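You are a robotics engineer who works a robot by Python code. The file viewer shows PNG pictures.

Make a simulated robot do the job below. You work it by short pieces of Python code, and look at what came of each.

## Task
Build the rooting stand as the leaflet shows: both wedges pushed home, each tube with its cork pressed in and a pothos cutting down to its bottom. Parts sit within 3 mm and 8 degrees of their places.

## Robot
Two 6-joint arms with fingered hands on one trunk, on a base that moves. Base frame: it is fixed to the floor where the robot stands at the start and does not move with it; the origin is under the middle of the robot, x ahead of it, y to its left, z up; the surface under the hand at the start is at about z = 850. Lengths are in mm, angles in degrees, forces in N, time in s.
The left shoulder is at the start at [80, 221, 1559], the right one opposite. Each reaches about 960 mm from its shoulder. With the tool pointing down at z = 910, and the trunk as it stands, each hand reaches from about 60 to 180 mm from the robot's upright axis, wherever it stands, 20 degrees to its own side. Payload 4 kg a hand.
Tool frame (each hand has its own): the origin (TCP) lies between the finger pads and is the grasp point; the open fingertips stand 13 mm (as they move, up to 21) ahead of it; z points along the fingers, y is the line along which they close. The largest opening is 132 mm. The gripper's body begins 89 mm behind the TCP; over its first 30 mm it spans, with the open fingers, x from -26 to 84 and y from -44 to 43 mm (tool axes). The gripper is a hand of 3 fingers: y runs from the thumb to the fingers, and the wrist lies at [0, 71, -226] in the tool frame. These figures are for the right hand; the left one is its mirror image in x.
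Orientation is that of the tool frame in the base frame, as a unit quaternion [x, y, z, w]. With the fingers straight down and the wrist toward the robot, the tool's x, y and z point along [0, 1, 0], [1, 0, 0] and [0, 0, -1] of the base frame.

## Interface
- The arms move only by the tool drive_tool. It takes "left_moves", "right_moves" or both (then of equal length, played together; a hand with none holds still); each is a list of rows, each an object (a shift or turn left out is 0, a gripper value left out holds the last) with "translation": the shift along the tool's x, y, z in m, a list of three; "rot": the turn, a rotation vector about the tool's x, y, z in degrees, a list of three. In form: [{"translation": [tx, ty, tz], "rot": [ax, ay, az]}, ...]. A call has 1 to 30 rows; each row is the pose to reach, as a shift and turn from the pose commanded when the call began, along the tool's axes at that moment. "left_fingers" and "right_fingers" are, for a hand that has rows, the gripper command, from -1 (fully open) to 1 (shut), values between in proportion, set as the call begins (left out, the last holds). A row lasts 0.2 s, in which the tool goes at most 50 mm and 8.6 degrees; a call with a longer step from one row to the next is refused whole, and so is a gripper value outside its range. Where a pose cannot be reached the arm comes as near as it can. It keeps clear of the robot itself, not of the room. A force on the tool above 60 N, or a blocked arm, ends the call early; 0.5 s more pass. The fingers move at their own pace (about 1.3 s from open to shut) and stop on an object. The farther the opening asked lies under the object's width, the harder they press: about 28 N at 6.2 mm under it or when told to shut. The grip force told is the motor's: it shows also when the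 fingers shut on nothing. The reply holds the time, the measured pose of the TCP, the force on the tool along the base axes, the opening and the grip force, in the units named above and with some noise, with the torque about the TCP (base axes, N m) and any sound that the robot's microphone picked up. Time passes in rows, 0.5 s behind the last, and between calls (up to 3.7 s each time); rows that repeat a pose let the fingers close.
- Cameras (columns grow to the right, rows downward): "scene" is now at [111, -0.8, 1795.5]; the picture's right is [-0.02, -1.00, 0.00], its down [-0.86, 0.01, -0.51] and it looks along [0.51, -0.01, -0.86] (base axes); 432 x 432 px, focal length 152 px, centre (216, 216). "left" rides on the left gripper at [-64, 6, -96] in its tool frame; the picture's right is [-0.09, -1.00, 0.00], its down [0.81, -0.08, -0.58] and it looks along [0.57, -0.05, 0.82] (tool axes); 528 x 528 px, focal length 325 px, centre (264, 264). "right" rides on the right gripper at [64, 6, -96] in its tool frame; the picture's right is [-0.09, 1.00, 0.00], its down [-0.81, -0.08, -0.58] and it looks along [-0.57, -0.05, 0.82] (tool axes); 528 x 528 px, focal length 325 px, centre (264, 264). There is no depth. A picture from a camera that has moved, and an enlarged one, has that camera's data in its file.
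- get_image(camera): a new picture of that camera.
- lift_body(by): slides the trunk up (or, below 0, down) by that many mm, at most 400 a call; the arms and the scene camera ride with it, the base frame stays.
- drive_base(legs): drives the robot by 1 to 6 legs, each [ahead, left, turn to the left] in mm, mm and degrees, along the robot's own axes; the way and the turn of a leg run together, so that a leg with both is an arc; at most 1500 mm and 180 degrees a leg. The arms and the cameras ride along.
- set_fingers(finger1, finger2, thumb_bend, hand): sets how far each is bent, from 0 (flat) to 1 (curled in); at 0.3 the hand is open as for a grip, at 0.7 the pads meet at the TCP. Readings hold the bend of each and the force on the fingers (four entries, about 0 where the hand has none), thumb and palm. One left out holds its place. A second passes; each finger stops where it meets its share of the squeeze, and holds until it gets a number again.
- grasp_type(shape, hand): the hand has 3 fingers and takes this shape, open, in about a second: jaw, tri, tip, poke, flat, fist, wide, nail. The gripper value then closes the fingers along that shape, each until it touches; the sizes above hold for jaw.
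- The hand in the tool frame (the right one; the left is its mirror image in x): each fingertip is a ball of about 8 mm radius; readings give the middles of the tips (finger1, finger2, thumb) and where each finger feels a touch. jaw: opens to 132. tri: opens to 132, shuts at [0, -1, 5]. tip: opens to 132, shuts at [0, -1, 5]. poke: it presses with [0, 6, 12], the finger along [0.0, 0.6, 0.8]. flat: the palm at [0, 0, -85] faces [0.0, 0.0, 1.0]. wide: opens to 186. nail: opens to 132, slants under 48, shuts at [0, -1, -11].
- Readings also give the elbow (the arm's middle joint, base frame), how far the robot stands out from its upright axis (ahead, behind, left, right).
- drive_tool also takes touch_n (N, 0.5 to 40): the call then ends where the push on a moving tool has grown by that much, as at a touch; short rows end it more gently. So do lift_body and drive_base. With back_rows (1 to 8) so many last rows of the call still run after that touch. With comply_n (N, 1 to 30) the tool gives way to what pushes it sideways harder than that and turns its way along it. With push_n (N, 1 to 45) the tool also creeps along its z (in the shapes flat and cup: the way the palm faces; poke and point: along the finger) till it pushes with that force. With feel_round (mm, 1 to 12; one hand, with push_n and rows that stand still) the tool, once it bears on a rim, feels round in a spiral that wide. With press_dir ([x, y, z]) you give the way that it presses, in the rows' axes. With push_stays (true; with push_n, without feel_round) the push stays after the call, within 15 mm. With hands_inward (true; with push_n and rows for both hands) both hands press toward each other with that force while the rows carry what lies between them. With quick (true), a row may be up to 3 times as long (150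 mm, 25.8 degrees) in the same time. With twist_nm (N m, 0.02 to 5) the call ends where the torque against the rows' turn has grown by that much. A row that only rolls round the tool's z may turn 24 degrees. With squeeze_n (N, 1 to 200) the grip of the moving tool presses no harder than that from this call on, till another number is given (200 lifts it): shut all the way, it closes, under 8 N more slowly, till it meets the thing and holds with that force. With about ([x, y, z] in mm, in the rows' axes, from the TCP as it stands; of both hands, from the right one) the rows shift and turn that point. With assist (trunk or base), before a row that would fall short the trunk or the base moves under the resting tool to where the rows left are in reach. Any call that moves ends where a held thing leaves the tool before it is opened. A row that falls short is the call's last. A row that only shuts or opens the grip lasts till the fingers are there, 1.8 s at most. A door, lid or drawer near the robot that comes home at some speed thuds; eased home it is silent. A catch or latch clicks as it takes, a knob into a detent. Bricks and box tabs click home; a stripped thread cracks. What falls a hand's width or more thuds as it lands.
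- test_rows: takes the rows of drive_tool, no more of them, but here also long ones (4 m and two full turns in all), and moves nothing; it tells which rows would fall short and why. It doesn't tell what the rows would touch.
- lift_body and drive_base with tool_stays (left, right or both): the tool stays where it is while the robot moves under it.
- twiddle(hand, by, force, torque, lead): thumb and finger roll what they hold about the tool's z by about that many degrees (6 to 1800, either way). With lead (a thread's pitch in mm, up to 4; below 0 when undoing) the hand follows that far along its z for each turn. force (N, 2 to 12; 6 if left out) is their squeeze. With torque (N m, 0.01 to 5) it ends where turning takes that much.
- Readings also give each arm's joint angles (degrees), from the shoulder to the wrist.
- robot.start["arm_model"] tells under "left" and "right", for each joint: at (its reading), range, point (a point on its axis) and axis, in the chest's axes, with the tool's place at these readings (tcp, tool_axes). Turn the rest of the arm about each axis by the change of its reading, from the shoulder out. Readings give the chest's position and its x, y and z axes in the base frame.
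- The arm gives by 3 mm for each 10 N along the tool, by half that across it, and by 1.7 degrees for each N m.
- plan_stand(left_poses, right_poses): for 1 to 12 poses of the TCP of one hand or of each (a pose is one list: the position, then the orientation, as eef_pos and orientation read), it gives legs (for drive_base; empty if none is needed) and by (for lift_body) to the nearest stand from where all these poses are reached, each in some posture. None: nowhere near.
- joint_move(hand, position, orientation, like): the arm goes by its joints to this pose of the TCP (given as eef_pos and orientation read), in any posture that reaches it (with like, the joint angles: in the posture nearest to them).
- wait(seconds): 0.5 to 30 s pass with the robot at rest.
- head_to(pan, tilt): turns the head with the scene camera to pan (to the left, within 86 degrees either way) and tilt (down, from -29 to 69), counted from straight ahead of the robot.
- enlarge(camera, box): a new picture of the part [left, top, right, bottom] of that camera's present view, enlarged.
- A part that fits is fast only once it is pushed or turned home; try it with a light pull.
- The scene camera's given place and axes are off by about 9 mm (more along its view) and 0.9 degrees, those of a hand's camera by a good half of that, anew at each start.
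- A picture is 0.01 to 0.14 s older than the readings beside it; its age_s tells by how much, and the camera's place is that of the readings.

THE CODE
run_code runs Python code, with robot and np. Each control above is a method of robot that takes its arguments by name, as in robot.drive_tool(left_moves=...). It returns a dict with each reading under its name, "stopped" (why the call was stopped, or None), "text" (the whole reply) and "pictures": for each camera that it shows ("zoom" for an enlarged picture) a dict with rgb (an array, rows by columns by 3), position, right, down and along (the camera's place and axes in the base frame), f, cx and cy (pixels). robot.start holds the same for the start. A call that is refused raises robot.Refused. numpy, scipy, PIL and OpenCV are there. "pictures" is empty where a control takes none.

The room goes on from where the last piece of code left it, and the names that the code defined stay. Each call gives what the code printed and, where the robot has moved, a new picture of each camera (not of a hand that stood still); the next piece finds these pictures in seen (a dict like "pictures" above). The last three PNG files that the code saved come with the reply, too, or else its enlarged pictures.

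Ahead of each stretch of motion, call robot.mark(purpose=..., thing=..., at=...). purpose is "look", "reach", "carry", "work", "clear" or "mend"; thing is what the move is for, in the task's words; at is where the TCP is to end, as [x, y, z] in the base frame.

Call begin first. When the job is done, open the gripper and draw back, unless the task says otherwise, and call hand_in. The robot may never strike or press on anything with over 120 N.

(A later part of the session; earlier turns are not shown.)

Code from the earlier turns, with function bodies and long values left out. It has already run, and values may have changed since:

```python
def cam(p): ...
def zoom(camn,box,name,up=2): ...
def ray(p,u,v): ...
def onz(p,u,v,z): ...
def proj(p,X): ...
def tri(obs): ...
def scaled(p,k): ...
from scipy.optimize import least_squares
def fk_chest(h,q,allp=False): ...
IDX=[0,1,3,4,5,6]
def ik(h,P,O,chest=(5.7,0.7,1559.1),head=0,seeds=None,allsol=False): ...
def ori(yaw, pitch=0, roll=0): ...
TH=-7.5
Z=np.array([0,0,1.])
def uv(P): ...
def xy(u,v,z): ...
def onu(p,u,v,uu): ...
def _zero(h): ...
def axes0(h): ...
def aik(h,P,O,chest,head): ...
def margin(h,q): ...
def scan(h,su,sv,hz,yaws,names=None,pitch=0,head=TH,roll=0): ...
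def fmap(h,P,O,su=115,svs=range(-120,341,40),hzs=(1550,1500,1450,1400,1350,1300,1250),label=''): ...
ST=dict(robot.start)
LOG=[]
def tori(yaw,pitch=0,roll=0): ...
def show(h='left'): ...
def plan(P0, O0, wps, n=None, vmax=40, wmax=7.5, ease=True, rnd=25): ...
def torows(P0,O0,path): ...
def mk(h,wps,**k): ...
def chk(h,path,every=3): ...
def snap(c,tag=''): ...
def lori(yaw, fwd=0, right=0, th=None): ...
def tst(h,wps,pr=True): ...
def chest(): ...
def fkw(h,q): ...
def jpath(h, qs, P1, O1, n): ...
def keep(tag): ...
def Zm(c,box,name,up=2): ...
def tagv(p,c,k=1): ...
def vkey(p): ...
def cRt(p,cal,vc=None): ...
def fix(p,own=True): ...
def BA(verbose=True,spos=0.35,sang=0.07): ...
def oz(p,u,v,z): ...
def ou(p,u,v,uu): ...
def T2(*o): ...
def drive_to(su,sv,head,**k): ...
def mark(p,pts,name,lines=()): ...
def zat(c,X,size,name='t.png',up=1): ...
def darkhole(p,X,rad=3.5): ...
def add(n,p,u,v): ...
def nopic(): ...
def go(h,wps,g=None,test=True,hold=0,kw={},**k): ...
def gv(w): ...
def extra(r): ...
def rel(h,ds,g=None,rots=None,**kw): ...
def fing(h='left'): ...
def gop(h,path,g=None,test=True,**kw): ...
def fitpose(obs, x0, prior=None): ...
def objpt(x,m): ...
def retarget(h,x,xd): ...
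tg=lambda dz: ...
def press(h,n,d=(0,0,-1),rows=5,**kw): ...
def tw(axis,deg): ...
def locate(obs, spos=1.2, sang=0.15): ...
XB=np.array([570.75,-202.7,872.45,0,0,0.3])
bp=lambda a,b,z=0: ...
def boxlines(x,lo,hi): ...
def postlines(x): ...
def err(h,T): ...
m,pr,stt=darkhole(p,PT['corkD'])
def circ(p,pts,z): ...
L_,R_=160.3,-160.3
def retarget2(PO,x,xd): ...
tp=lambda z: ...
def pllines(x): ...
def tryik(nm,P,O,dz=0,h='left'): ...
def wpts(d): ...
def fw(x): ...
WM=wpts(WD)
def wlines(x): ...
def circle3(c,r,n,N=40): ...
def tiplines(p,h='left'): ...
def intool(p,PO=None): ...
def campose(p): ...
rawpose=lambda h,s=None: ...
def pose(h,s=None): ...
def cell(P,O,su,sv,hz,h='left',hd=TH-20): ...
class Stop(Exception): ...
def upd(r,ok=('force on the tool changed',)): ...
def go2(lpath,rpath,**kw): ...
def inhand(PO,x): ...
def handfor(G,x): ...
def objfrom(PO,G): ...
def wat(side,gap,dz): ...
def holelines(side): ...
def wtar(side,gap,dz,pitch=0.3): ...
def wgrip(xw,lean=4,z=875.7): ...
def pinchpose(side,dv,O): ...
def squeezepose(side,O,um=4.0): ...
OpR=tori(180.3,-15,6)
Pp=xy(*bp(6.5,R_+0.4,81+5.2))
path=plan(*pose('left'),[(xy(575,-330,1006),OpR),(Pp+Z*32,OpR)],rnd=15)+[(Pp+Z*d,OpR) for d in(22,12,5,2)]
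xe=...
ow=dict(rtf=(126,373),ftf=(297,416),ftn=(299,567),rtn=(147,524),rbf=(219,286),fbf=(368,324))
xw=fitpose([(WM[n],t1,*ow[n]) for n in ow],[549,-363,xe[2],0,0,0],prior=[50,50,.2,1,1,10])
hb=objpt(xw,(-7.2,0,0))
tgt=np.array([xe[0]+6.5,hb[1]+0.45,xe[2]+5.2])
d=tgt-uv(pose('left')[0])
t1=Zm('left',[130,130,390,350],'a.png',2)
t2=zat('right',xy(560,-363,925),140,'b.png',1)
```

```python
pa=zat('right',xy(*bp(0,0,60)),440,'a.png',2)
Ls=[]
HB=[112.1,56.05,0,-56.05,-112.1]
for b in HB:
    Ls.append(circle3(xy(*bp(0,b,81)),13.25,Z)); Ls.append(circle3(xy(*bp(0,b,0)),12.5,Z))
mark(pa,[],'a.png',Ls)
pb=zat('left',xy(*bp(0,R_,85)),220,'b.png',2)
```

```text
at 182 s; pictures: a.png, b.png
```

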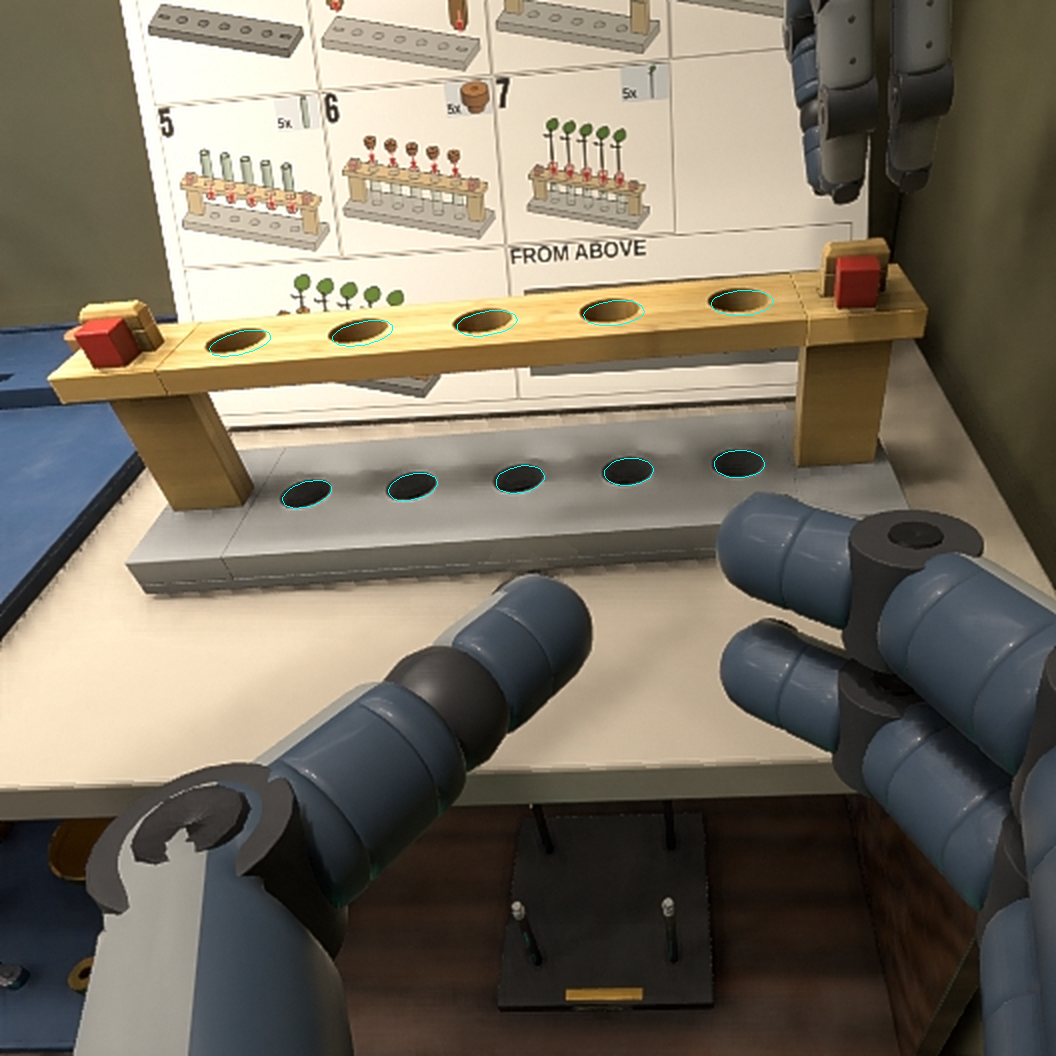

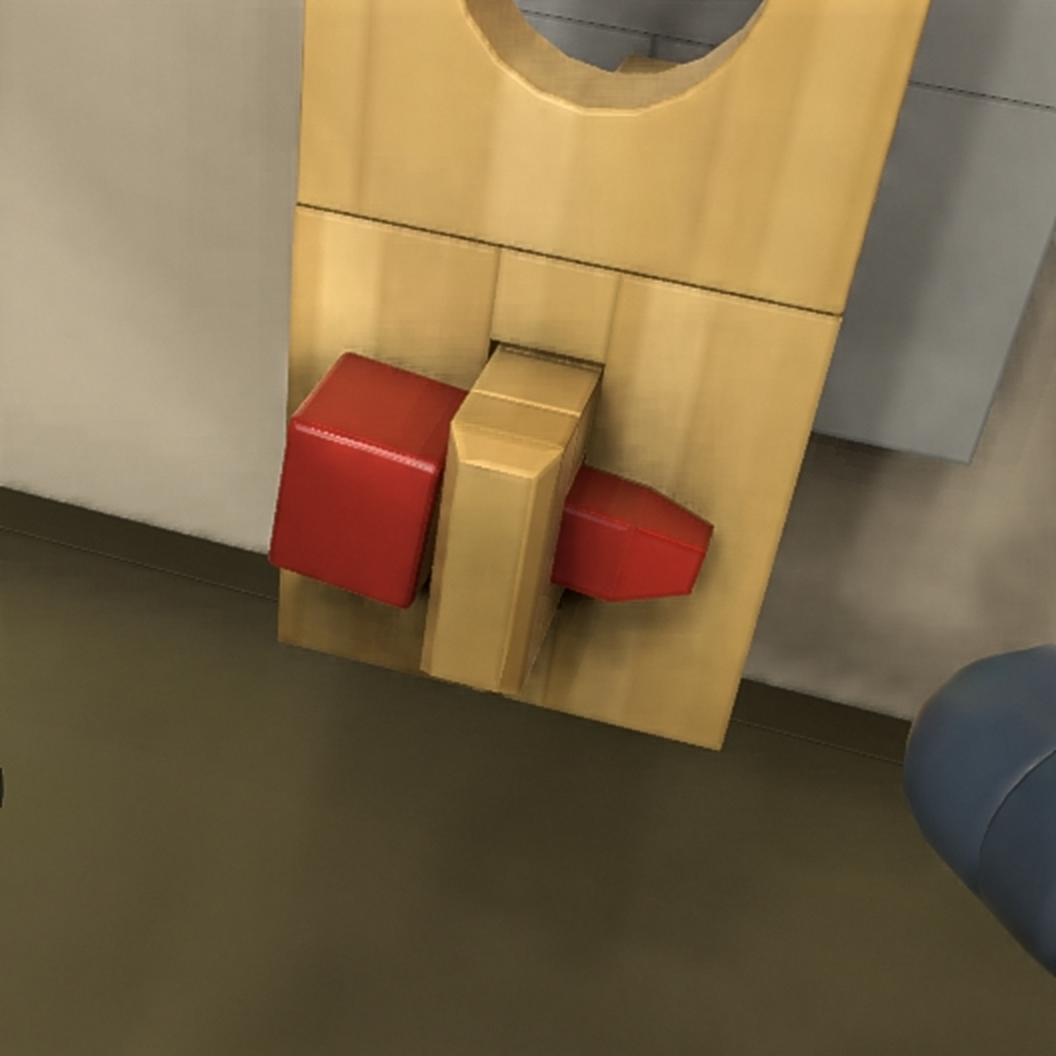

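```python
print([ (j['at'],j['range']) for j in robot.start['arm_model']['left']['joints']] if 'joints' in robot.start['arm_model']['left'] else robot.start['arm_model']['left'])
print(ST['chest position'],ST['robot x, y, heading'],ST['stands out'],ST['trunk travel left (down, up)'],ST['right_joint angles'],ST['head pan, tilt'])
TUB=[(693.1,306.1),(693.8,376.3),(694.8,446.4),(695.6,516.5),(696.4,586.6)]
CK=dict(A=(699.0,227.9),B=(794.8,142.3),C=(545.2,219.5),D=(557.1,111.0),E=(598.7,556.7))
def c3(P,O,su,sv,hz,hd=-20,h='left'):
    o,D=aik(h,xy(*P),O,xy(su,sv,hz),TH+hd)
    return f'D{D:.0f} '+(str(o[0][IDX].round().astype(int).tolist())+(' ok' if margin(h,o[0])>2 else ' NO') if o else '-')
for st in [(70,90,1400),(80,60,1400),(90,50,1450)]:
    print('stand',st)
    for t in (TUB[0],TUB[4]):
        for z in (970,1095): print(' tube',t,z,c3((*t,z),tori(-90),*st),'|',c3((*t,z),tori(-105),*st))
    for b in (-112,112):
        for z in (970,1095): print(' hole',b,z,c3((571,-202.7+b,z),tori(180),*st),'|',c3((571,-202.7+b,z),tori(-165),*st))
    for k,t in CK.items(): print(' cork',k,c3((*t,878),tori(-90),*st),'|',c3((*t,878),tori(-135),*st))
    Pr,Or=pose('right'); print(' right',c3(uv(Pr),Or,*st,h='right'))
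```

```text
{'at': [0.0, 36.63, 0.0, 56.71, 0.0, -104.55, 0.01], 'range': [[-107.0, 107.0], [-66.0, 124.0], [0.0, 0.0], [2.0, 147.0], [-164.0, 164.0], [-115.0, 115.0], [-172.0, 172.0]], 'point': [[73.7, 220.5, 104.1], [74.1, 220.5, 0.5], [141.6, 220.5, -89.6], [329.4, 220.6, -276.9], [441.0, 220.6, -307.9], [673.1, 220.6, -293.5], [659.7, 220.6, -362.2]], 'axis': [[-0.0038, -0.0002, 1.0], [0.0, -1.0, -0.0002], [0.0, 0.0, 0.0], [0.0, -1.0, -0.0002], [-0.9981, 0.0001, -0.0621], [0.0, -1.0, -0.0003], [0.1906, -0.0003, 0.9817]], 'slides': [False, False, False, False, False, False, False], 'tcp': [720.7, 220.6, -525.1], 'tool_axes': [[-0.0002, 1.0, 0.0003], [0.8745, 0.0, 0.485], [0.485, 0.0003, -0.8745]]}
[-5.6, -80.9, 1450.4] [-9.2, -81.5, -27.1] [714.0, 290.0, 316.0, 295.0] [-702.0, 138.0] [1.3, -44.2, 0.0, 122.0, 87.7, -61.2, -3.5] [-0.9, 59.1]
stand (70, 90, 1400)
 tube (693.1, 306.1) 970 D521 [16, 20, 100, -45, -115, -107] NO | D505 [16, 17, 103, -41, -106, -118] ok
 tube (693.1, 306.1) 1095 D486 [16, 30, 107, -53, -126, -123] NO | D468 [16, 28, 111, -47, -120, -132] NO
 tube (696.4, 586.6) 970 D577 [47, 28, 86, -35, -93, -125] ok | D563 [48, 26, 89, -28, -86, -139] ok
 tube (696.4, 586.6) 1095 D546 [47, 37, 94, -37, -106, -135] ok | D531 [48, 35, 97, -29, -101, -147] ok
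 hole -112 970 D684 [-44, 49, 49, -36, -80, -115] ok | D700 [-45, 54, 40, -40, -86, -100] ok
 hole -112 1095 D657 [-44, 54, 61, -36, -94, -125] ok | D675 [-45, 57, 54, -40, -99, -111] ok
 hole 112 970 D505 [-32, 17, 103, -31, -92, -137] ok | D519 [-33, 19, 100, -37, -99, -125] ok
 hole 112 1095 D468 [-32, 28, 111, -32, -108, -147] ok | D484 [-33, 29, 108, -41, -113, -137] NO
 cork A D579 [7, 19, 85, -42, -109, -89] ok | D534 [8, 10, 97, -33, -84, -126] ok
 cork B D682 [1, 40, 50, -39, -102, -75] ok | D633 [1, 29, 69, -36, -80, -116] ok
 cork C D461 [0, -3, 113, -43, -118, -88] NO | D421 [0, -12, 121, -36, -90, -121] ok
 cork D D509 [-14, 6, 102, -41, -126, -75] NO | D467 [-16, -2, 112, -40, -99, -109] ok
 cork E D530 [49, 10, 98, -34, -86, -123] ok | D505 [55, 5, 103, -7, -69, -170] ok
 right D412 [62, -27, 123, 84, -124, 8] NO
stand (80, 60, 1400)
 tube (693.1, 306.1) 970 D511 [19, 18, 102, -45, -113, -110] ok | D494 [19, 16, 106, -40, -105, -121] ok
 tube (693.1, 306.1) 1095 D475 [19, 28, 110, -52, -125, -126] NO | D457 [19, 26, 114, -45, -119, -135] NO
 tube (696.4, 586.6) 970 D583 [50, 29, 84, -34, -90, -128] ok | D569 [51, 27, 88, -27, -84, -141] ok
 tube (696.4, 586.6) 1095 D551 [50, 38, 93, -35, -104, -137] ok | D537 [51, 36, 96, -27, -99, -149] ok
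 hole -112 970 D654 [-44, 42, 62, -36, -85, -119] ok | D671 [-44, 46, 55, -39, -92, -105] ok
 hole -112 1095 D626 [-44, 48, 72, -36, -98, -128] ok | D643 [-44, 51, 66, -41, -104, -116] ok
 hole 112 970 D478 [-30, 13, 109, -30, -93, -139] ok | D492 [-32, 15, 106, -37, -100, -127] ok
 hole 112 1095 D439 [-30, 24, 117, -32, -110, -149] ok | D455 [-32, 26, 114, -41, -115, -140] NO
 cork A D566 [10, 16, 89, -42, -108, -92] ok | D522 [11, 8, 100, -32, -82, -129] ok
 cork B D665 [3, 36, 58, -39, -103, -79] ok | D617 [4, 26, 75, -35, -80, -119] ok
 cork C D446 [4, -6, 116, -43, -115, -91] NO | D408 [5, -15, 123, -34, -87, -125] ok
 cork D D489 [-11, 2, 107, -42, -124, -78] NO | D448 [-13, -6, 115, -39, -97, -112] ok
 cork E D536 [53, 11, 96, -33, -83, -126] ok | D513 [59, 7, 102, -4, -68, -174] NO
 right D397 [64, -32, 125, 83, -125, 5] NO
stand (90, 50, 1450)
 tube (693.1, 306.1) 970 D524 [20, 14, 99, -42, -107, -106] ok | D508 [21, 11, 103, -39, -99, -117] ok
 tube (693.1, 306.1) 1095 D476 [20, 22, 110, -49, -120, -120] NO | D459 [21, 20, 113, -43, -113, -130] NO
 tube (696.4, 586.6) 970 D599 [52, 27, 80, -34, -84, -125] ok | D586 [53, 24, 83, -26, -77, -139] ok
 tube (696.4, 586.6) 1095 D557 [52, 33, 91, -34, -99, -135] ok | D543 [53, 31, 94, -26, -93, -147] ok
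 hole -112 970 D659 [-44, 38, 60, -36, -80, -116] ok | D675 [-45, 42, 53, -39, -88, -101] ok
 hole -112 1095 D621 [-44, 43, 73, -36, -95, -126] ok | D638 [-45, 46, 68, -40, -101, -113] ok
 hole 112 970 D489 [-31, 8, 107, -30, -87, -135] ok | D503 [-32, 10, 104, -37, -95, -123] ok
 hole 112 1095 D437 [-31, 17, 118, -31, -104, -146] ok | D453 [-32, 19, 115, -39, -110, -135] ok
 cork A D584 [11, 14, 84, -41, -102, -88] ok | D543 [13, 5, 95, -32, -75, -126] ok
 cork B D678 [4, 34, 52, -39, -97, -75] ok | D632 [5, 23, 70, -36, -74, -115] ok
 cork C D473 [5, -9, 110, -41, -108, -86] ok | D438 [7, -18, 117, -34, -78, -121] ok
 cork D D511 [-11, -1, 102, -39, -118, -73] NO | D473 [-12, -9, 110, -39, -90, -107] ok
 cork E D563 [55, 9, 89, -33, -76, -123] ok | D542 [61, 5, 95, -3, -60, -176] NO
 right D438 [67, -33, 117, 76, -127, -7] NO
at 182 s; pictures: none, as the robot has not moved
```

```python
Zm('right',[150,50,250,150],'a.png',2); Zm('right',[240,50,340,150],'b.png',2); Zm('right',[70,60,170,160],'c.png',2)
```

```text
at 182 s; pictures: a.png, b.png, c.png
```

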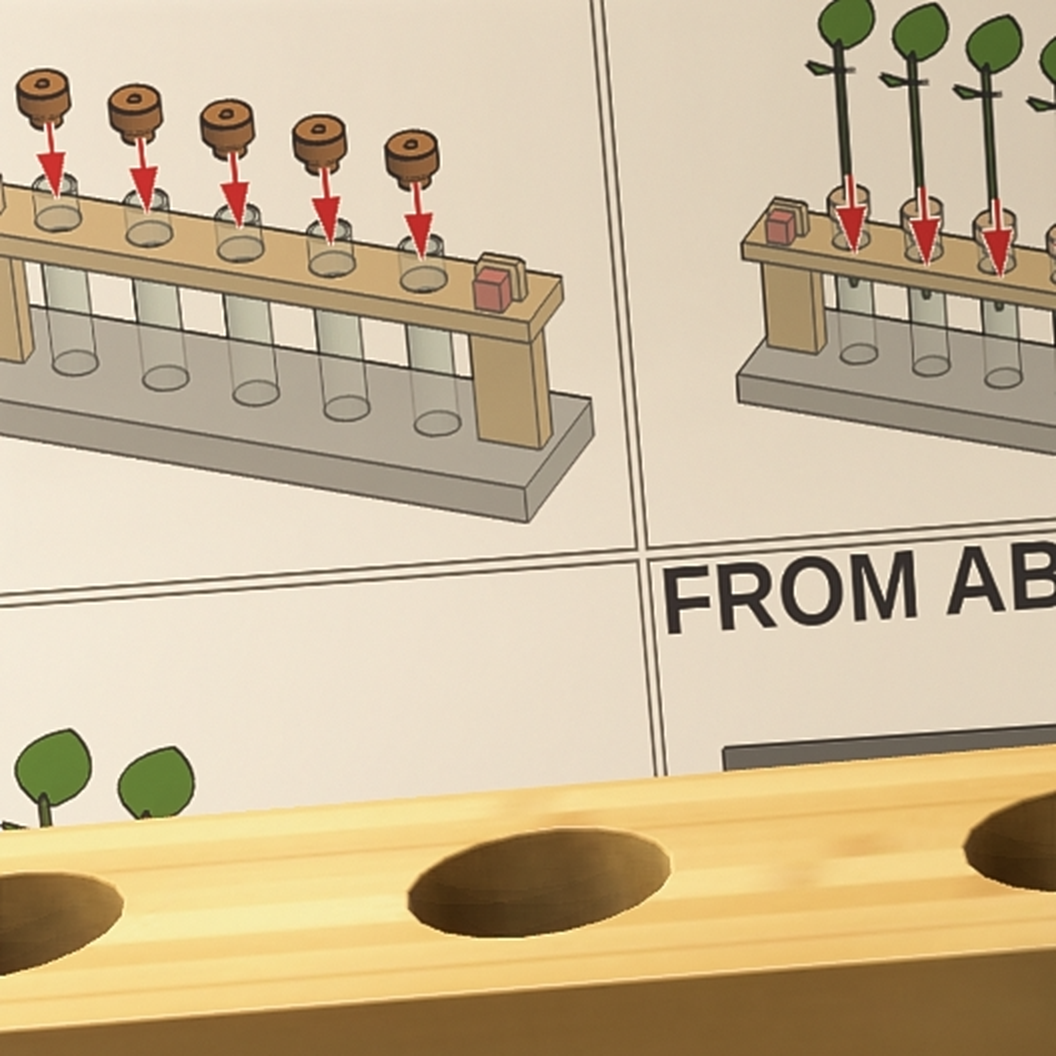

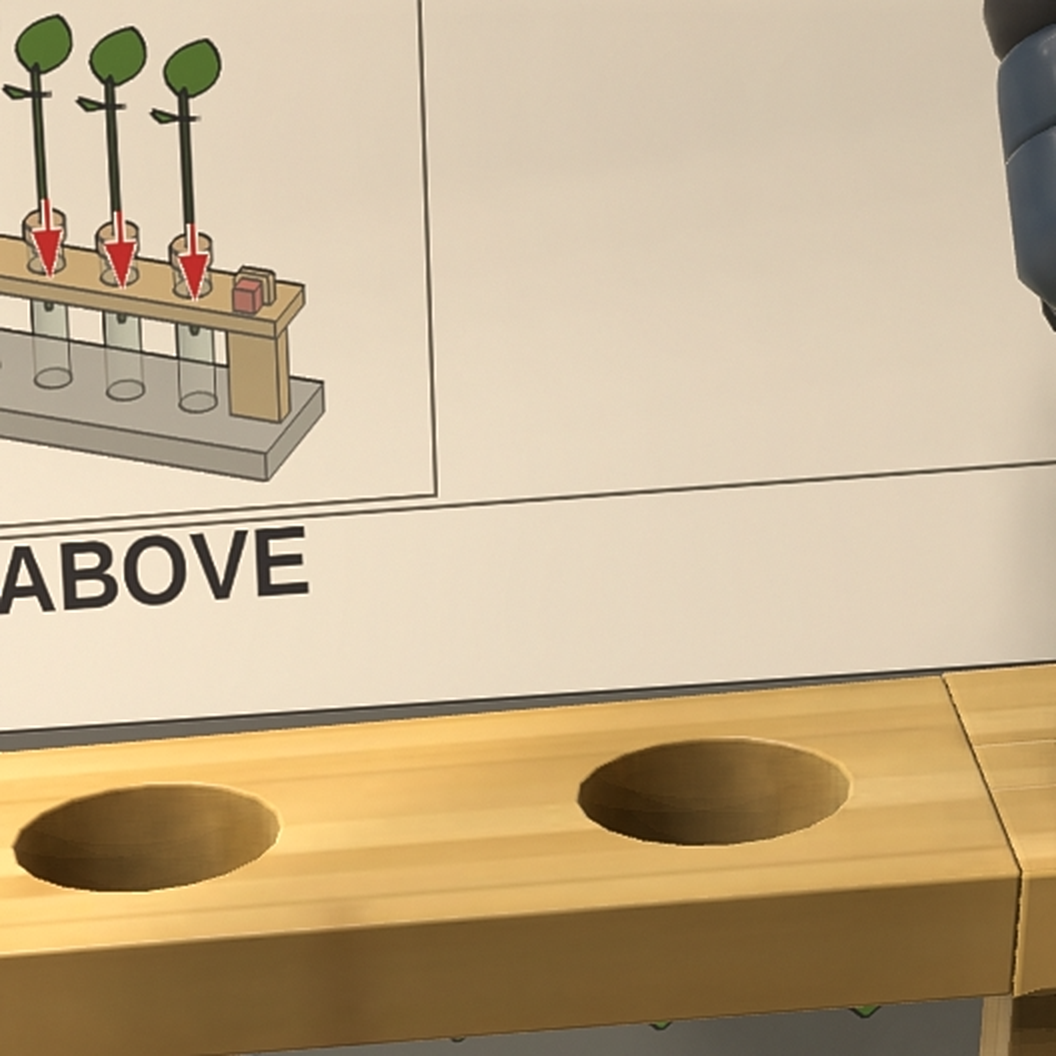

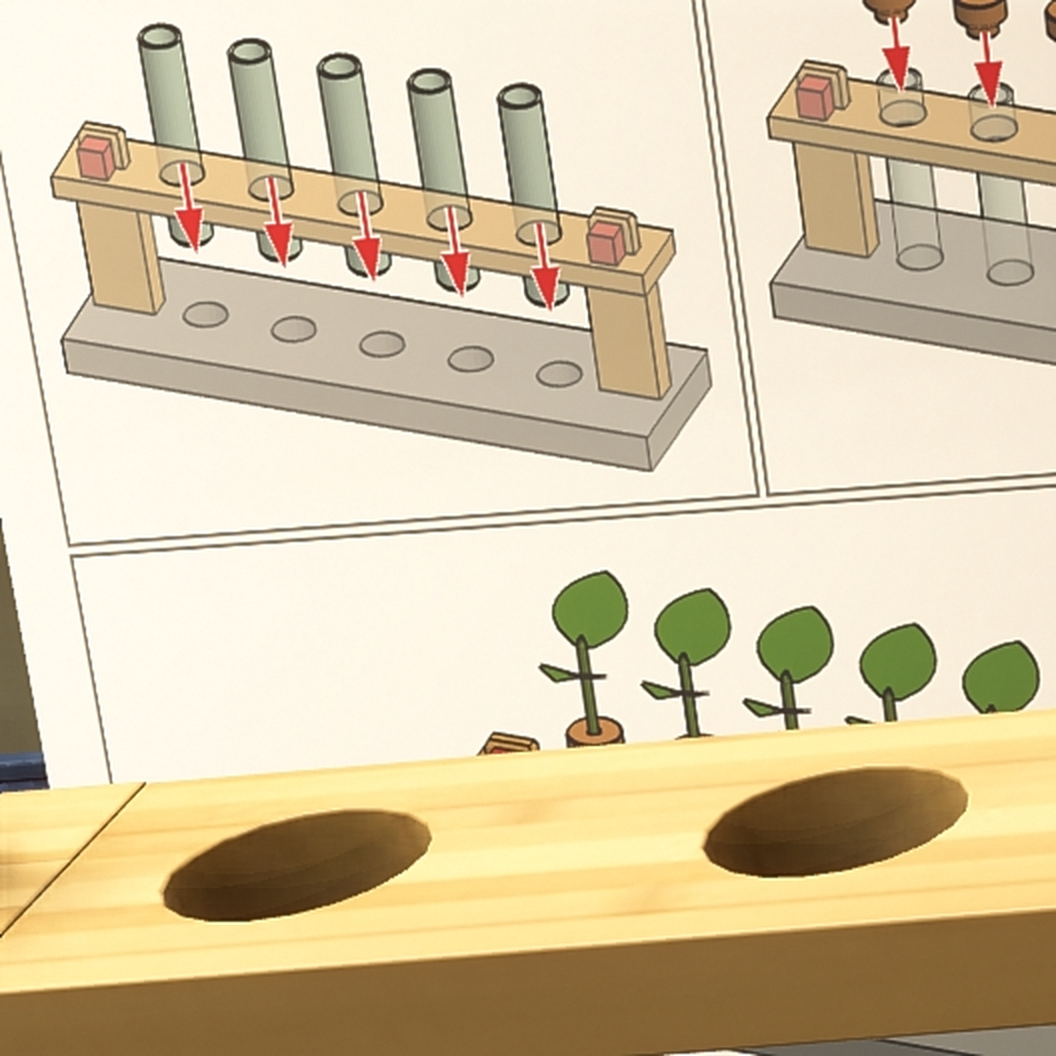

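```python
from scipy.ndimage import map_coordinates, gaussian_filter
def edges(p,c,r,span=3.0,arc=(0,360),N=48,sign=0,ch=None,sig=1.0):
    # rim points of a level circle (table coordinates) found along its radii
    q=fix(p); g=p['rgb'].astype(float); g=g.mean(2) if ch is None else g@np.array(ch,float); g=gaussian_filter(g,sig)
    out=[]; rs=np.linspace(r-span,r+span,61)
    for a in np.radians(np.linspace(arc[0],arc[1],N,endpoint=False)):
        X=np.array([xy(c[0]+s*np.cos(a),c[1]+s*np.sin(a),c[2]) for s in rs]); px=proj(q,X)
        if px.min()<2 or px[:,0].max()>g.shape[1]-2 or px[:,1].max()>g.shape[0]-2: continue
        pr=map_coordinates(g,[px[:,1]-.5,px[:,0]-.5],order=1); d=np.gradient(pr); d=np.abs(d) if sign==0 else sign*d
        i=int(np.argmax(d))
        if 1<i<59:
            w=np.maximum(d-0.6*d[i],0)*(np.abs(np.arange(61)-i)<9); s=(w@rs)/w.sum(); k=(w@px)/w.sum()
            out.append((c[0]+s*np.cos(a),c[1]+s*np.sin(a),k[0],k[1]))
    return np.array(out)
def fitc(p,c,r,free=True,its=2,**k):
    c=np.array(c,float); rr=r
    for it in range(its):
        E=edges(p,c,rr,**k)
        f=lambda x:np.hypot(E[:,0]-x[0],E[:,1]-x[1])-(x[2] if free else r)
        s=least_squares(f,[c[0],c[1],rr],loss='cauchy',f_scale=0.25); c[:2]=s.x[:2]; rr=s.x[2] if free else r
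    return c,rr,np.median(np.abs(s.fun)),E
for b in HB:
    p=zat('right',xy(*bp(0,b,40)),110,'t.png',1)
    c1,r1,e1,_=fitc(p,bp(0,b,81),13.25,sign=1); c0,r0,e0,_=fitc(p,bp(0,b,0),12.5,sign=1)
    print(b,'plate',c1-bp(0,b,81),round(r1,2),round(e1,2),'base',c0-bp(0,b,0),round(r0,2),round(e0,2))
p=zat('left',xy(*bp(0,-112.1,81)),110,'t.png',1); c1,r1,e1,_=fitc(p,bp(0,-112.1,81),13.25,sign=1,span=4); print(c1-bp(0,-112.1,81),r1,e1)
print(p['rgb'].shape,p['f'])
pl=Zm('left',[0,0,528,528],'a.png',2)
mark(pl,[],'a.png',Ls+boxlines(XB,(-45,-190,-19),(45,190,0)))
```

```text
112.1 plate [3.09 3.41 0.  ] 13.13 0.11 base [0.8  1.13 0.  ] 13.12 0.03
56.05 plate [3.18 3.07 0.  ] 13.16 0.11 base [0.83 1.1  0.  ] 13.12 0.05
0 plate [3.25 2.63 0.  ] 13.22 0.08 base [0.9  1.03 0.  ] 13.16 0.04
-56.05 plate [3.29 2.11 0.  ] 13.24 0.11 base [0.87 0.97 0.  ] 13.13 0.04
-112.1 plate [3.45 1.57 0.  ] 13.27 0.1 base [0.85 0.87 0.  ] 13.12 0.04
[-1.86  3.2   0.  ] 13.334208061157124 0.08385793280194775
(528, 528, 3) 1559.0
at 182 s; pictures: t.png, a.png
```

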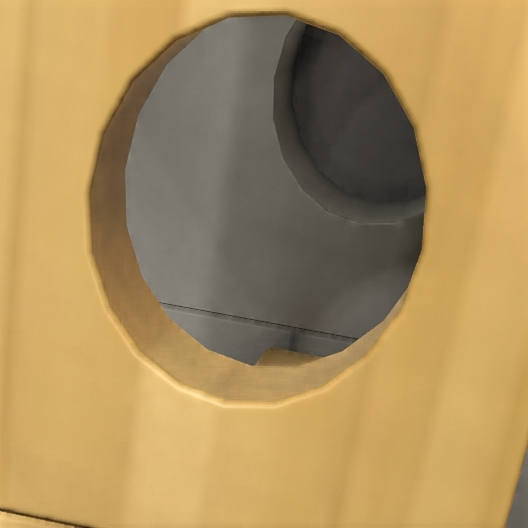

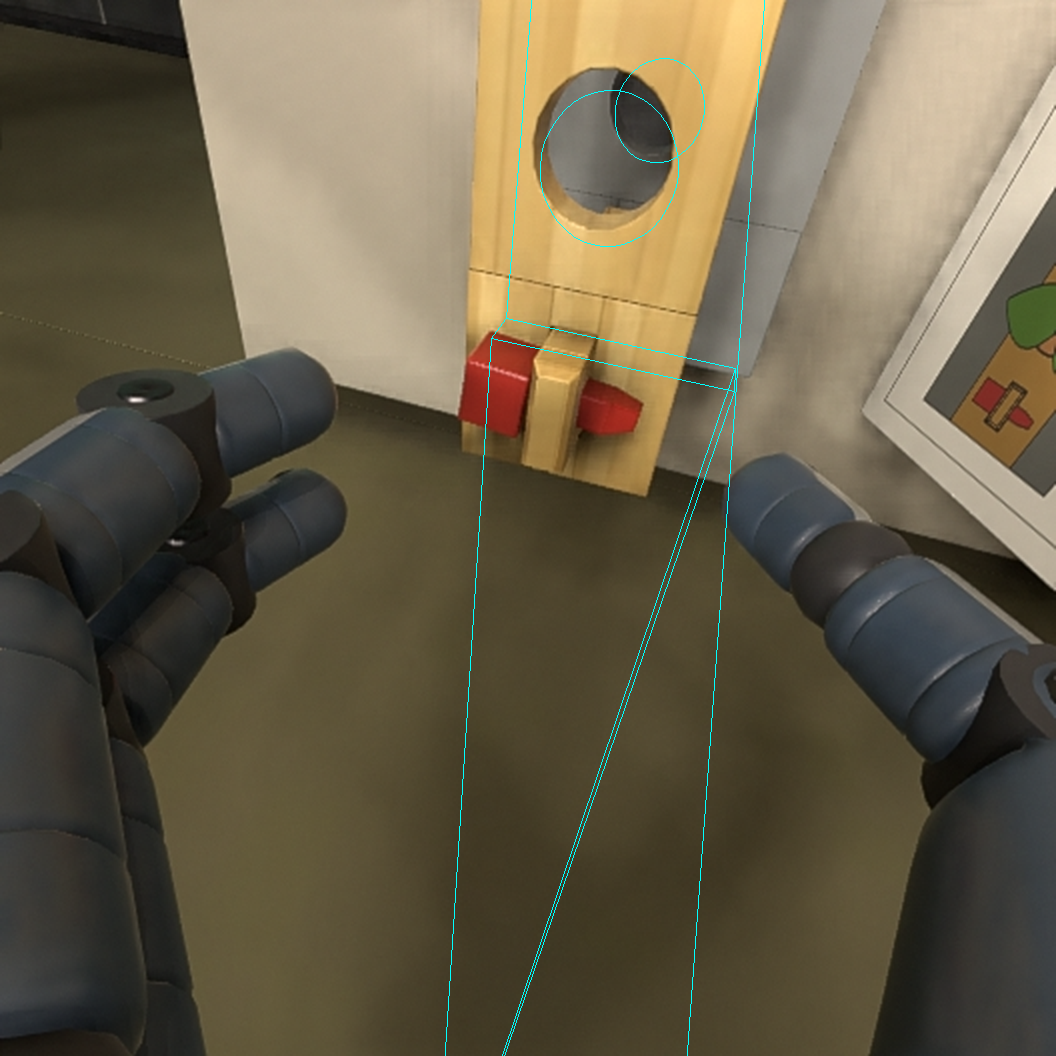

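```python
for i,l in enumerate(LOG):
    if 'left_fingertips' in l and (i%2==0 or i>len(LOG)-14):
        print(i,l['time'],l.get('left_shape'),l['left_finger_gap'],l['left_gripper_force'],l['left_fingertips'],l['left_finger forces'][:2],l['left_finger forces'][4])
```

```text
0 5.1 jaw 131.9 0.0 [[-12.1, 74.4, 5.6], [12.6, 73.9, 4.8], [0.3, -74.5, 4.5]] [0.0, 0.0] 0.0
2 9.0 jaw 50.6 0.1 [[-12.6, 33.4, 5.7], [11.5, 33.4, 5.6], [0.5, -34.3, 4.3]] [0.0, 0.0] 0.0
4 13.3 jaw 11.7 18.8 [[-11.5, 14.1, 6.1], [12.7, 16.0, 6.7], [-0.1, -16.8, 4.6]] [1.5, 0.7] 2.0
6 19.9 jaw 14.5 27.6 [[-11.9, 13.1, 5.0], [11.5, 13.6, 4.8], [-0.3, -14.3, 2.7]] [14.1, 13.1] 27.3
8 22.2 jaw 14.8 27.9 [[-11.9, 13.1, 5.0], [11.5, 13.6, 4.8], [-0.3, -14.3, 2.7]] [15.9, 14.5] 30.1
10 24.4 jaw 14.7 27.8 [[-11.9, 13.1, 5.0], [11.5, 13.6, 4.8], [0.5, -14.8, 2.8]] [14.2, 13.1] 27.3
12 28.4 jaw 16.6 28.1 [[-12.3, 14.9, 4.3], [12.8, 15.0, 5.7], [0.7, -13.3, 1.8]] [16.1, 16.2] 33.6
14 30.6 jaw 15.9 28.4 [[-11.4, 15.6, 4.7], [12.8, 15.0, 5.7], [0.7, -13.3, 1.8]] [13.9, 14.2] 28.3
16 36.2 jaw 49.9 0.0 [[-12.5, 32.7, 5.0], [12.4, 33.0, 5.2], [-0.3, -34.3, 4.7]] [0.0, 0.0] 0.0
18 37.2 jaw 49.9 0.0 [[-12.5, 32.7, 5.0], [12.4, 33.0, 5.2], [-0.3, -34.3, 4.7]] [0.0, 0.0] 0.0
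20 44.2 jaw 14.8 27.6 [[-11.4, 15.0, 4.3], [11.5, 15.4, 5.0], [-0.4, -12.5, 3.1]] [13.5, 13.4] 27.0
22 48.5 jaw 14.7 27.1 [[-11.4, 15.0, 4.3], [11.5, 15.4, 5.0], [-0.8, -14.6, 3.0]] [14.5, 13.3] 25.7
24 54.6 jaw 46.2 0.1 [[-11.7, 31.1, 4.6], [11.7, 30.9, 6.1], [0.0, -32.4, 4.4]] [0.0, 0.0] 0.1
26 58.3 jaw 75.3 0.1 [[-11.6, 45.9, 5.3], [11.6, 46.0, 6.0], [-0.1, -46.7, 3.6]] [0.0, 0.0] 0.0
28 63.5 jaw 45.8 27.9 [[-11.6, 30.0, 5.3], [11.9, 29.3, 4.4], [0.2, -29.8, 2.8]] [13.9, 14.0] 27.8
30 69.6 jaw 45.7 28.0 [[-12.1, 30.2, 4.4], [11.9, 29.3, 4.4], [-0.5, -30.6, 3.6]] [14.6, 13.0] 27.7
32 74.0 jaw 45.8 28.3 [[-12.0, 28.5, 4.0], [11.9, 29.3, 4.4], [-0.5, -30.6, 3.6]] [14.7, 13.9] 28.6
34 79.6 tip 130.4 0.0 [[-11.6, 72.8, 6.5], [11.6, 71.9, 6.5], [0.4, -73.0, 4.0]] [0.0, 0.0] 0.0
36 83.9 tip 29.8 0.2 [[-11.7, 23.5, 4.8], [12.1, 23.3, 4.6], [0.9, -23.5, 4.2]] [0.0, 0.1] 1.9
38 87.3 tip 28.3 0.1 [[-12.1, 22.1, 5.0], [12.1, 22.2, 5.3], [0.3, -23.2, 3.9]] [0.0, 0.1] 0.5
40 89.0 tip 27.8 0.2 [[-12.1, 22.1, 5.0], [12.1, 22.2, 5.3], [0.3, -23.2, 3.9]] [0.1, 0.1] 0.1
42 93.2 tip 8.5 0.2 [[-12.3, 12.0, 5.0], [11.7, 11.4, 5.8], [-0.5, -13.2, 3.9]] [0.0, 0.1] 0.0
44 98.1 tip 8.6 0.0 [[-12.3, 12.0, 5.0], [11.7, 11.4, 5.8], [-0.5, -13.2, 3.9]] [0.0, 0.0] 0.0
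46 105.4 tip 26.0 0.1 [[-11.9, 21.9, 5.5], [12.0, 20.4, 5.4], [0.2, -22.2, 3.9]] [0.0, 0.0] 0.0
48 108.5 tip 17.2 0.0 [[-12.6, 14.9, 5.1], [12.1, 16.2, 5.2], [-0.1, -18.4, 4.1]] [1.0, 0.0] 0.1
50 110.4 tip 9.6 8.1 [[-11.7, 14.6, 5.6], [12.2, 6.7, 3.4], [0.6, -11.1, 3.3]] [6.5, 0.1] 6.5
52 113.4 tip 9.9 9.0 [[-11.6, 14.2, 6.7], [11.1, 6.5, 1.8], [-0.3, -11.2, 3.0]] [6.5, 0.1] 6.4
54 118.9 tip 9.3 6.4 [[-11.3, 13.5, 5.1], [11.8, 8.0, 2.6], [-0.2, -13.0, 4.2]] [5.3, 0.1] 5.3
56 123.5 tip 7.6 20.4 [[-11.6, 14.3, 6.7], [11.9, 0.2, -0.1], [0.7, -9.4, 3.1]] [15.5, 0.0] 17.8
58 127.5 tip 24.0 0.2 [[-11.5, 20.2, 6.1], [12.2, 18.6, 5.3], [-0.6, -21.6, 3.7]] [0.0, 0.0] 0.1
60 133.2 tip 20.8 0.0 [[-11.9, 18.8, 4.8], [12.2, 18.6, 5.3], [-0.3, -19.9, 4.2]] [0.1, 0.1] 0.0
62 136.8 tip 8.8 4.5 [[-12.0, 14.5, 4.2], [11.9, 7.1, 3.1], [0.1, -11.3, 4.3]] [4.1, 0.0] 4.1
64 140.3 tip 9.5 7.1 [[-12.9, 13.7, 6.1], [11.9, 7.1, 3.1], [0.1, -11.3, 4.3]] [5.6, 0.0] 5.5
66 146.5 tip 9.5 7.3 [[-12.9, 13.7, 6.1], [11.9, 7.1, 3.1], [0.1, -11.3, 4.3]] [5.4, 0.0] 5.4
68 152.6 tip 23.9 0.1 [[-12.4, 19.7, 6.3], [12.0, 19.9, 4.1], [-0.8, -19.6, 4.4]] [0.0, 0.1] 0.0
70 162.0 tip 23.9 0.0 [[-12.4, 19.7, 6.3], [12.0, 19.9, 4.1], [-0.8, -19.6, 4.4]] [0.1, 0.1] 0.1
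71 163.8 tip 67.0 0.1 [[-12.2, 40.9, 6.6], [12.1, 41.7, 4.4], [0.0, -43.1, 4.2]] [0.0, 0.0] 0.3
72 164.4 tip 66.9 0.1 [[-12.2, 40.9, 6.6], [12.1, 41.7, 4.4], [0.0, -43.1, 4.2]] [0.0, 0.1] 0.2
73 165.7 fingers 43.6 11.6 [[-12.2, 8.3, 5.8], [11.7, 8.4, 6.2], [0.1, -48.7, 3.3]] [9.5, 6.6] 6.1
74 166.9 fingers 42.8 8.7 [[-12.6, 17.3, 7.4], [12.1, 9.5, 4.8], [-0.5, -38.8, 4.0]] [6.8, 4.0] 6.8
75 168.3 tip 64.6 0.1 [[-12.2, 39.0, 5.2], [12.7, 40.0, 4.8], [-0.5, -42.4, 4.3]] [0.0, 0.0] 0.1
76 169.1 tip 56.7 0.0 [[-12.4, 35.7, 4.8], [10.2, 36.1, 4.6], [0.1, -36.9, 3.7]] [0.1, 0.1] 0.1
77 171.3 tip 39.7 28.4 [[-12.5, 29.5, 5.4], [11.8, 25.2, 4.5], [-0.4, -25.2, 1.8]] [19.4, 18.6] 23.8
78 173.1 tip 67.9 0.0 [[-12.0, 43.1, 4.8], [11.8, 41.8, 4.9], [0.4, -43.2, 4.0]] [0.1, 0.0] 0.0
79 176.6 tip 83.9 0.0 [[-12.0, 49.7, 5.1], [12.7, 50.4, 5.7], [-0.2, -50.5, 4.0]] [0.1, 0.1] 0.0
80 177.2 tip 83.9 0.0 [[-12.0, 49.7, 5.1], [12.7, 50.4, 5.7], [-0.2, -50.5, 4.0]] [0.1, 0.0] 0.0
81 180.4 tip 36.8 28.1 [[-12.5, 31.2, 5.6], [12.0, 20.8, 2.8], [0.1, -21.8, 2.3]] [17.7, 15.5] 23.8
82 182.1 tip 67.9 0.1 [[-11.9, 42.7, 5.1], [11.8, 41.5, 4.4], [0.4, -43.0, 3.1]] [0.1, 0.0] 0.0
at 182 s; pictures: none, as the robot has not moved
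```

```python
robot.mark(purpose='reach',thing='tube',at=xy(*TUB[0],971.5).tolist())
drive_to(85,55,-20)
show('left'); show('right')
PY=-115
P0,O0=pose('left')
lp=plan(P0,O0,[(xy(660,40,1025),tori(-150)),(xy(TUB[0][0],TUB[0][1]-10,1025),tori(PY)),(xy(*TUB[0],1000),tori(PY))])
chk('left',lp,every=2)
Pr,Or=pose('right')
tryik('r',uv(Pr)+[-25,-15,-25],tw((0,0,1),-10)@Or,h='right')
print(robot.test_rows(left_moves=torows(P0,O0,lp))['text'][:300])
```

```text
base [87.44 55.99  0.  ] -20.2 None
t=184.4 stop=None left uvz=[ 657.87 -221.35 1004.17] F=[-0.24  0.27 -0.3 ] M=[-0.02  0.01 -0.01] gap=67.9 grip=0.1 q=[-26.8, 37.6, 0.0, 69.3, -14.5, -85.8, -132.2] z=[-0.26 -0.11 -0.96] y=[-0.97  0.01  0.26]
t=184.4 stop=None right uvz=[ 397.15 -139.16 1005.1 ] F=[0.59 0.08 0.6 ] M=[ 0.   -0.03  0.  ] gap=20.3 grip=0.1 q=[1.3, -44.2, 0.0, 122.1, 87.7, -61.2, -3.5] z=[ 0.99  0.   -0.17] y=[ 0. -1.  0.]
0 [ 658. -208. 1005.] wrist [ 644. -186. 1240.] D626 [ -26.   36.   72.  -16.  -86. -132.]
2 [ 659. -138. 1011.] wrist [ 629. -130. 1245.] D577 [ -23.   28.   86.  -22.  -93. -131.]
4 [ 659.  -62. 1017.] wrist [ 614.  -71. 1249.] D529 [ -19.   21.   98.  -28.  -97. -131.]
6 [ 660.   14. 1023.] wrist [ 602.  -15. 1250.] D489 [ -14.   15.  107.  -34.  -99. -131.]
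8 [ 666.   89. 1025.] wrist [ 610.   47. 1251.] D466 [  -7.   12.  112.  -36. -101. -131.]
10 [ 676.  164. 1025.] wrist [ 628.  113. 1251.] D458 [   3.   11.  113.  -37. -101. -130.]
12 [ 686.  240. 1025.] wrist [ 648.  180. 1251.] D462 [  12.   11.  113.  -37. -102. -130.]
14 [ 693.  301. 1012.] wrist [ 663.  237. 1238.] D478 [  20.   12.  109.  -36.  -99. -128.]
15 [ 693.  306. 1000.] wrist [ 663.  242. 1226.] D484 [  21.   11.  108.  -36.  -97. -127.]
r D435 [-11. -48. 118. 102. -40. -15.] ok
every row is in reach
left fingertips at the last pose, as now bent (base frame): [[695.0, 184.0, 995.0], [715.0, 171.0, 995.0], [751.0, 249.0, 995.0]]
at 184 s; pictures: scene, right, left
```

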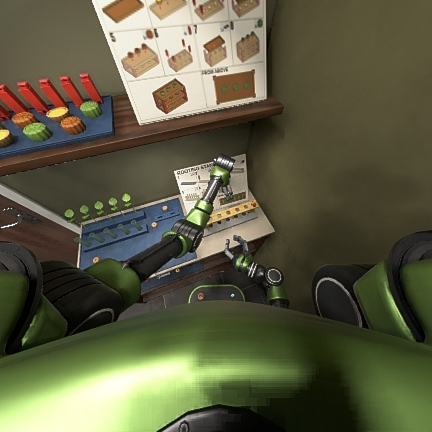

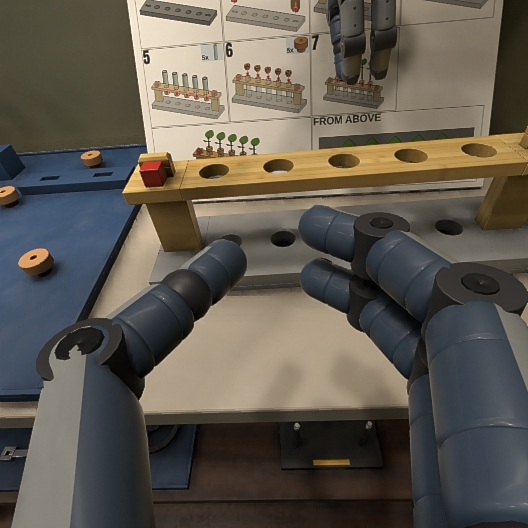

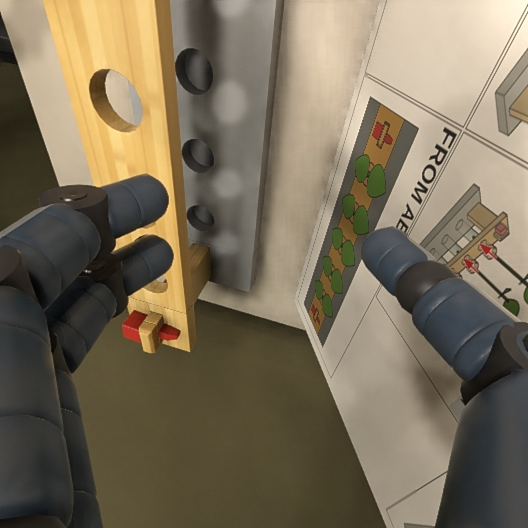

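```python
Pr,Or=pose('right')
tryik('r',(390,-190,965),Or,h='right')
rp=plan(Pr,Or,[(xy(390,-190,965),Or)],n=len(lp))
r=go2(lp,rp,left_fingers=gv(40),right_fingers=-1)
pt=zat('left',xy(*TUB[0],973.2),130,'a.png',2)
mark(pt,[],'a.png',[circle3(xy(*TUB[0],973.2),12,Z)]+tiplines(pt))
pr=zat('right',xy(*bp(0,0,60)),440,'b.png',2); mark(pr,[],'b.png',Ls)
```

```text
r D462 [ 24. -38. 113.  84. -84.  -8.] ok
right hand would fall short: row 6, 7, 8, 9, 10, 11, 12, 13, 14, 15, 16 (row 6: the arm would meet the robot's body; short by 6.0 mm and 0.0 degrees; the last pose is in reach with the trunk moved by -700.0 mm; with assist the robot looks for a place from which the rows are in reach)
left fingertips at the last pose, as now bent (base frame): [[695.0, 184.0, 995.0], [715.0, 171.0, 995.0], [751.0, 249.0, 995.0]]
right fingertips at the last pose, as now bent (base frame): [[365.0, -257.0, 977.0], [361.0, -256.0, 953.0], [367.0, -219.0, 965.0]]
0 [ 658. -208. 1005.] wrist [ 644. -186. 1240.] D626 [ -26.   36.   72.  -16.  -86. -132.]
3 [ 659. -100. 1014.] wrist [ 621. -100. 1247.] D552 [ -21.   25.   92.  -25.  -95. -131.]
6 [ 660.   14. 1023.] wrist [ 602.  -15. 1250.] D489 [ -14.   15.  107.  -34.  -99. -131.]
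9 [ 671.  127. 1025.] wrist [ 619.   80. 1251.] D461 [  -2.   11.  113.  -36. -101. -130.]
12 [ 686.  240. 1025.] wrist [ 648.  180. 1251.] D462 [  12.   11.  113.  -37. -102. -130.]
15 [ 693.  306. 1000.] wrist [ 663.  242. 1226.] D484 [  21.   11.  108.  -36.  -97. -127.]
0 [ 397. -140. 1004.] wrist [ 175. -212. 1043.] D419 [  1. -43. 121.  88. -61.  -3.]
3 [ 396. -150.  996.] wrist [ 174. -222. 1035.] D427 [  6. -42. 120.  87. -66.  -4.]
6 [ 394. -161.  988.] wrist [ 172. -232. 1027.] D436 [ 12. -41. 118.  86. -71.  -6.]
9 [ 393. -172.  979.] wrist [ 171. -243. 1019.] D446 [ 17. -40. 116.  85. -76.  -7.]
12 [ 391. -182.  971.] wrist [ 169. -254. 1010.] D455 [ 21. -39. 114.  84. -81.  -8.]
15 [ 390. -190.  965.] wrist [ 168. -261. 1004.] D462 [ 24. -38. 113.  84. -84.  -8.]
Traceback (most recent call last):
  File "code123", line 4, in <module>
    r=go2(lp,rp,left_fingers=gv(40),right_fingers=-1)
  File "code79", line 13, in go2
    if not t.startswith('every'): print(t[:700]); chk('left',lpath); chk('right',rpath); raise Stop('not in reach')
                                                                                         ^^^^^^^^^^^^^^^^^^^^^^^^^^
Stop: not in reach
at 184 s; pictures: scene
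```

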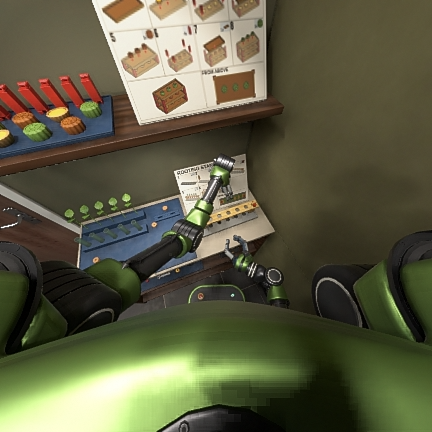

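```python
for P_,yw in [((415,-175,965),0),((410,-185,965),-10),((400,-190,965),-15),((397,-150,965),-8),((420,-190,965),-8)]:
    O_=tw((0,0,1),yw)@Or
    rp=plan(Pr,Or,[(xy(*P_),O_)],n=len(lp)); print(P_,yw,robot.test_rows(right_moves=torows(Pr,Or,rp))['text'][:110]); tryik('r',P_,O_,h='right')
```

```text
(415, -175, 965) 0 right hand would fall short: row 11, 12, 13, 14, 15, 16 (row 11: the arm would meet the robot's body; short by
r D465 [ 12. -36. 112.  87. -72.  -7.] ok
(410, -185, 965) -10 every row is in reach
right fingertips at the last pose, as now bent (base frame): [[382.0, -255.0, 977.0], [3
r D458 [  2. -40. 113.  93. -53.  -9.] ok
(400, -190, 965) -15 every row is in reach
right fingertips at the last pose, as now bent (base frame): [[370.0, -258.0, 977.0], [3
r D455 [ -4. -43. 114.  99. -42. -13.] ok
(397, -150, 965) -8 every row is in reach
right fingertips at the last pose, as now bent (base frame): [[375.0, -218.0, 977.0], [3
r D454 [-11. -43. 114. 100. -42. -13.] ok
(420, -190, 965) -8 every row is in reach
right fingertips at the last pose, as now bent (base frame): [[392.0, -261.0, 977.0], [3
r D462 [  6. -38. 113.  90. -58.  -7.] ok
at 184 s; pictures: scene
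```

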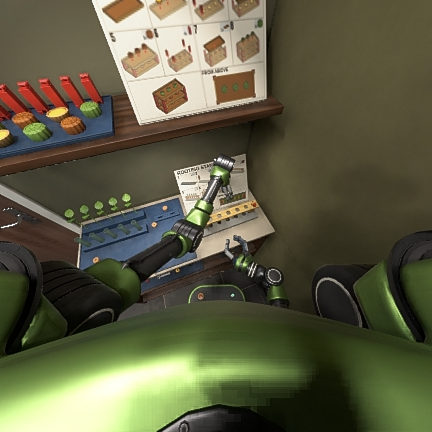

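```python
rp=plan(Pr,Or,[(xy(405,-182,965),tw((0,0,1),-10)@Or)],n=len(lp))
r=go2(lp,rp,left_fingers=gv(40),right_fingers=-1)
pt=zat('left',xy(*TUB[0],973.2),130,'a.png',2)
mark(pt,[],'a.png',[circle3(xy(*TUB[0],973.2),12,Z)]+tiplines(pt))
pr=zat('right',xy(*bp(0,0,60)),440,'b.png',2); mark(pr,[],'b.png',Ls)
```

```text
t=188.1 stop=None left uvz=[ 697.1   310.12 1002.63] F=[0.4  0.05 0.1 ] M=[ 0.02 -0.02 -0.02] gap=39.9 grip=0.0 q=[20.9, 11.4, 0.0, 108.5, -35.6, -98.1, -127.9] z=[-0. -0. -1.] y=[-0.42 -0.91  0.  ]
t=188.1 stop=None right uvz=[ 404.89 -180.41  963.65] F=[-0.28 -0.14  0.4 ] M=[ 0.    0.   -0.02] gap=131.7 grip=0.1 q=[3.8, -41.9, 0.0, 114.1, 93.2, -54.1, -10.1] z=[ 0.97 -0.16 -0.17] y=[-0.17 -0.99  0.01]
at 188 s; pictures: scene, right, left, a.png, b.png
```

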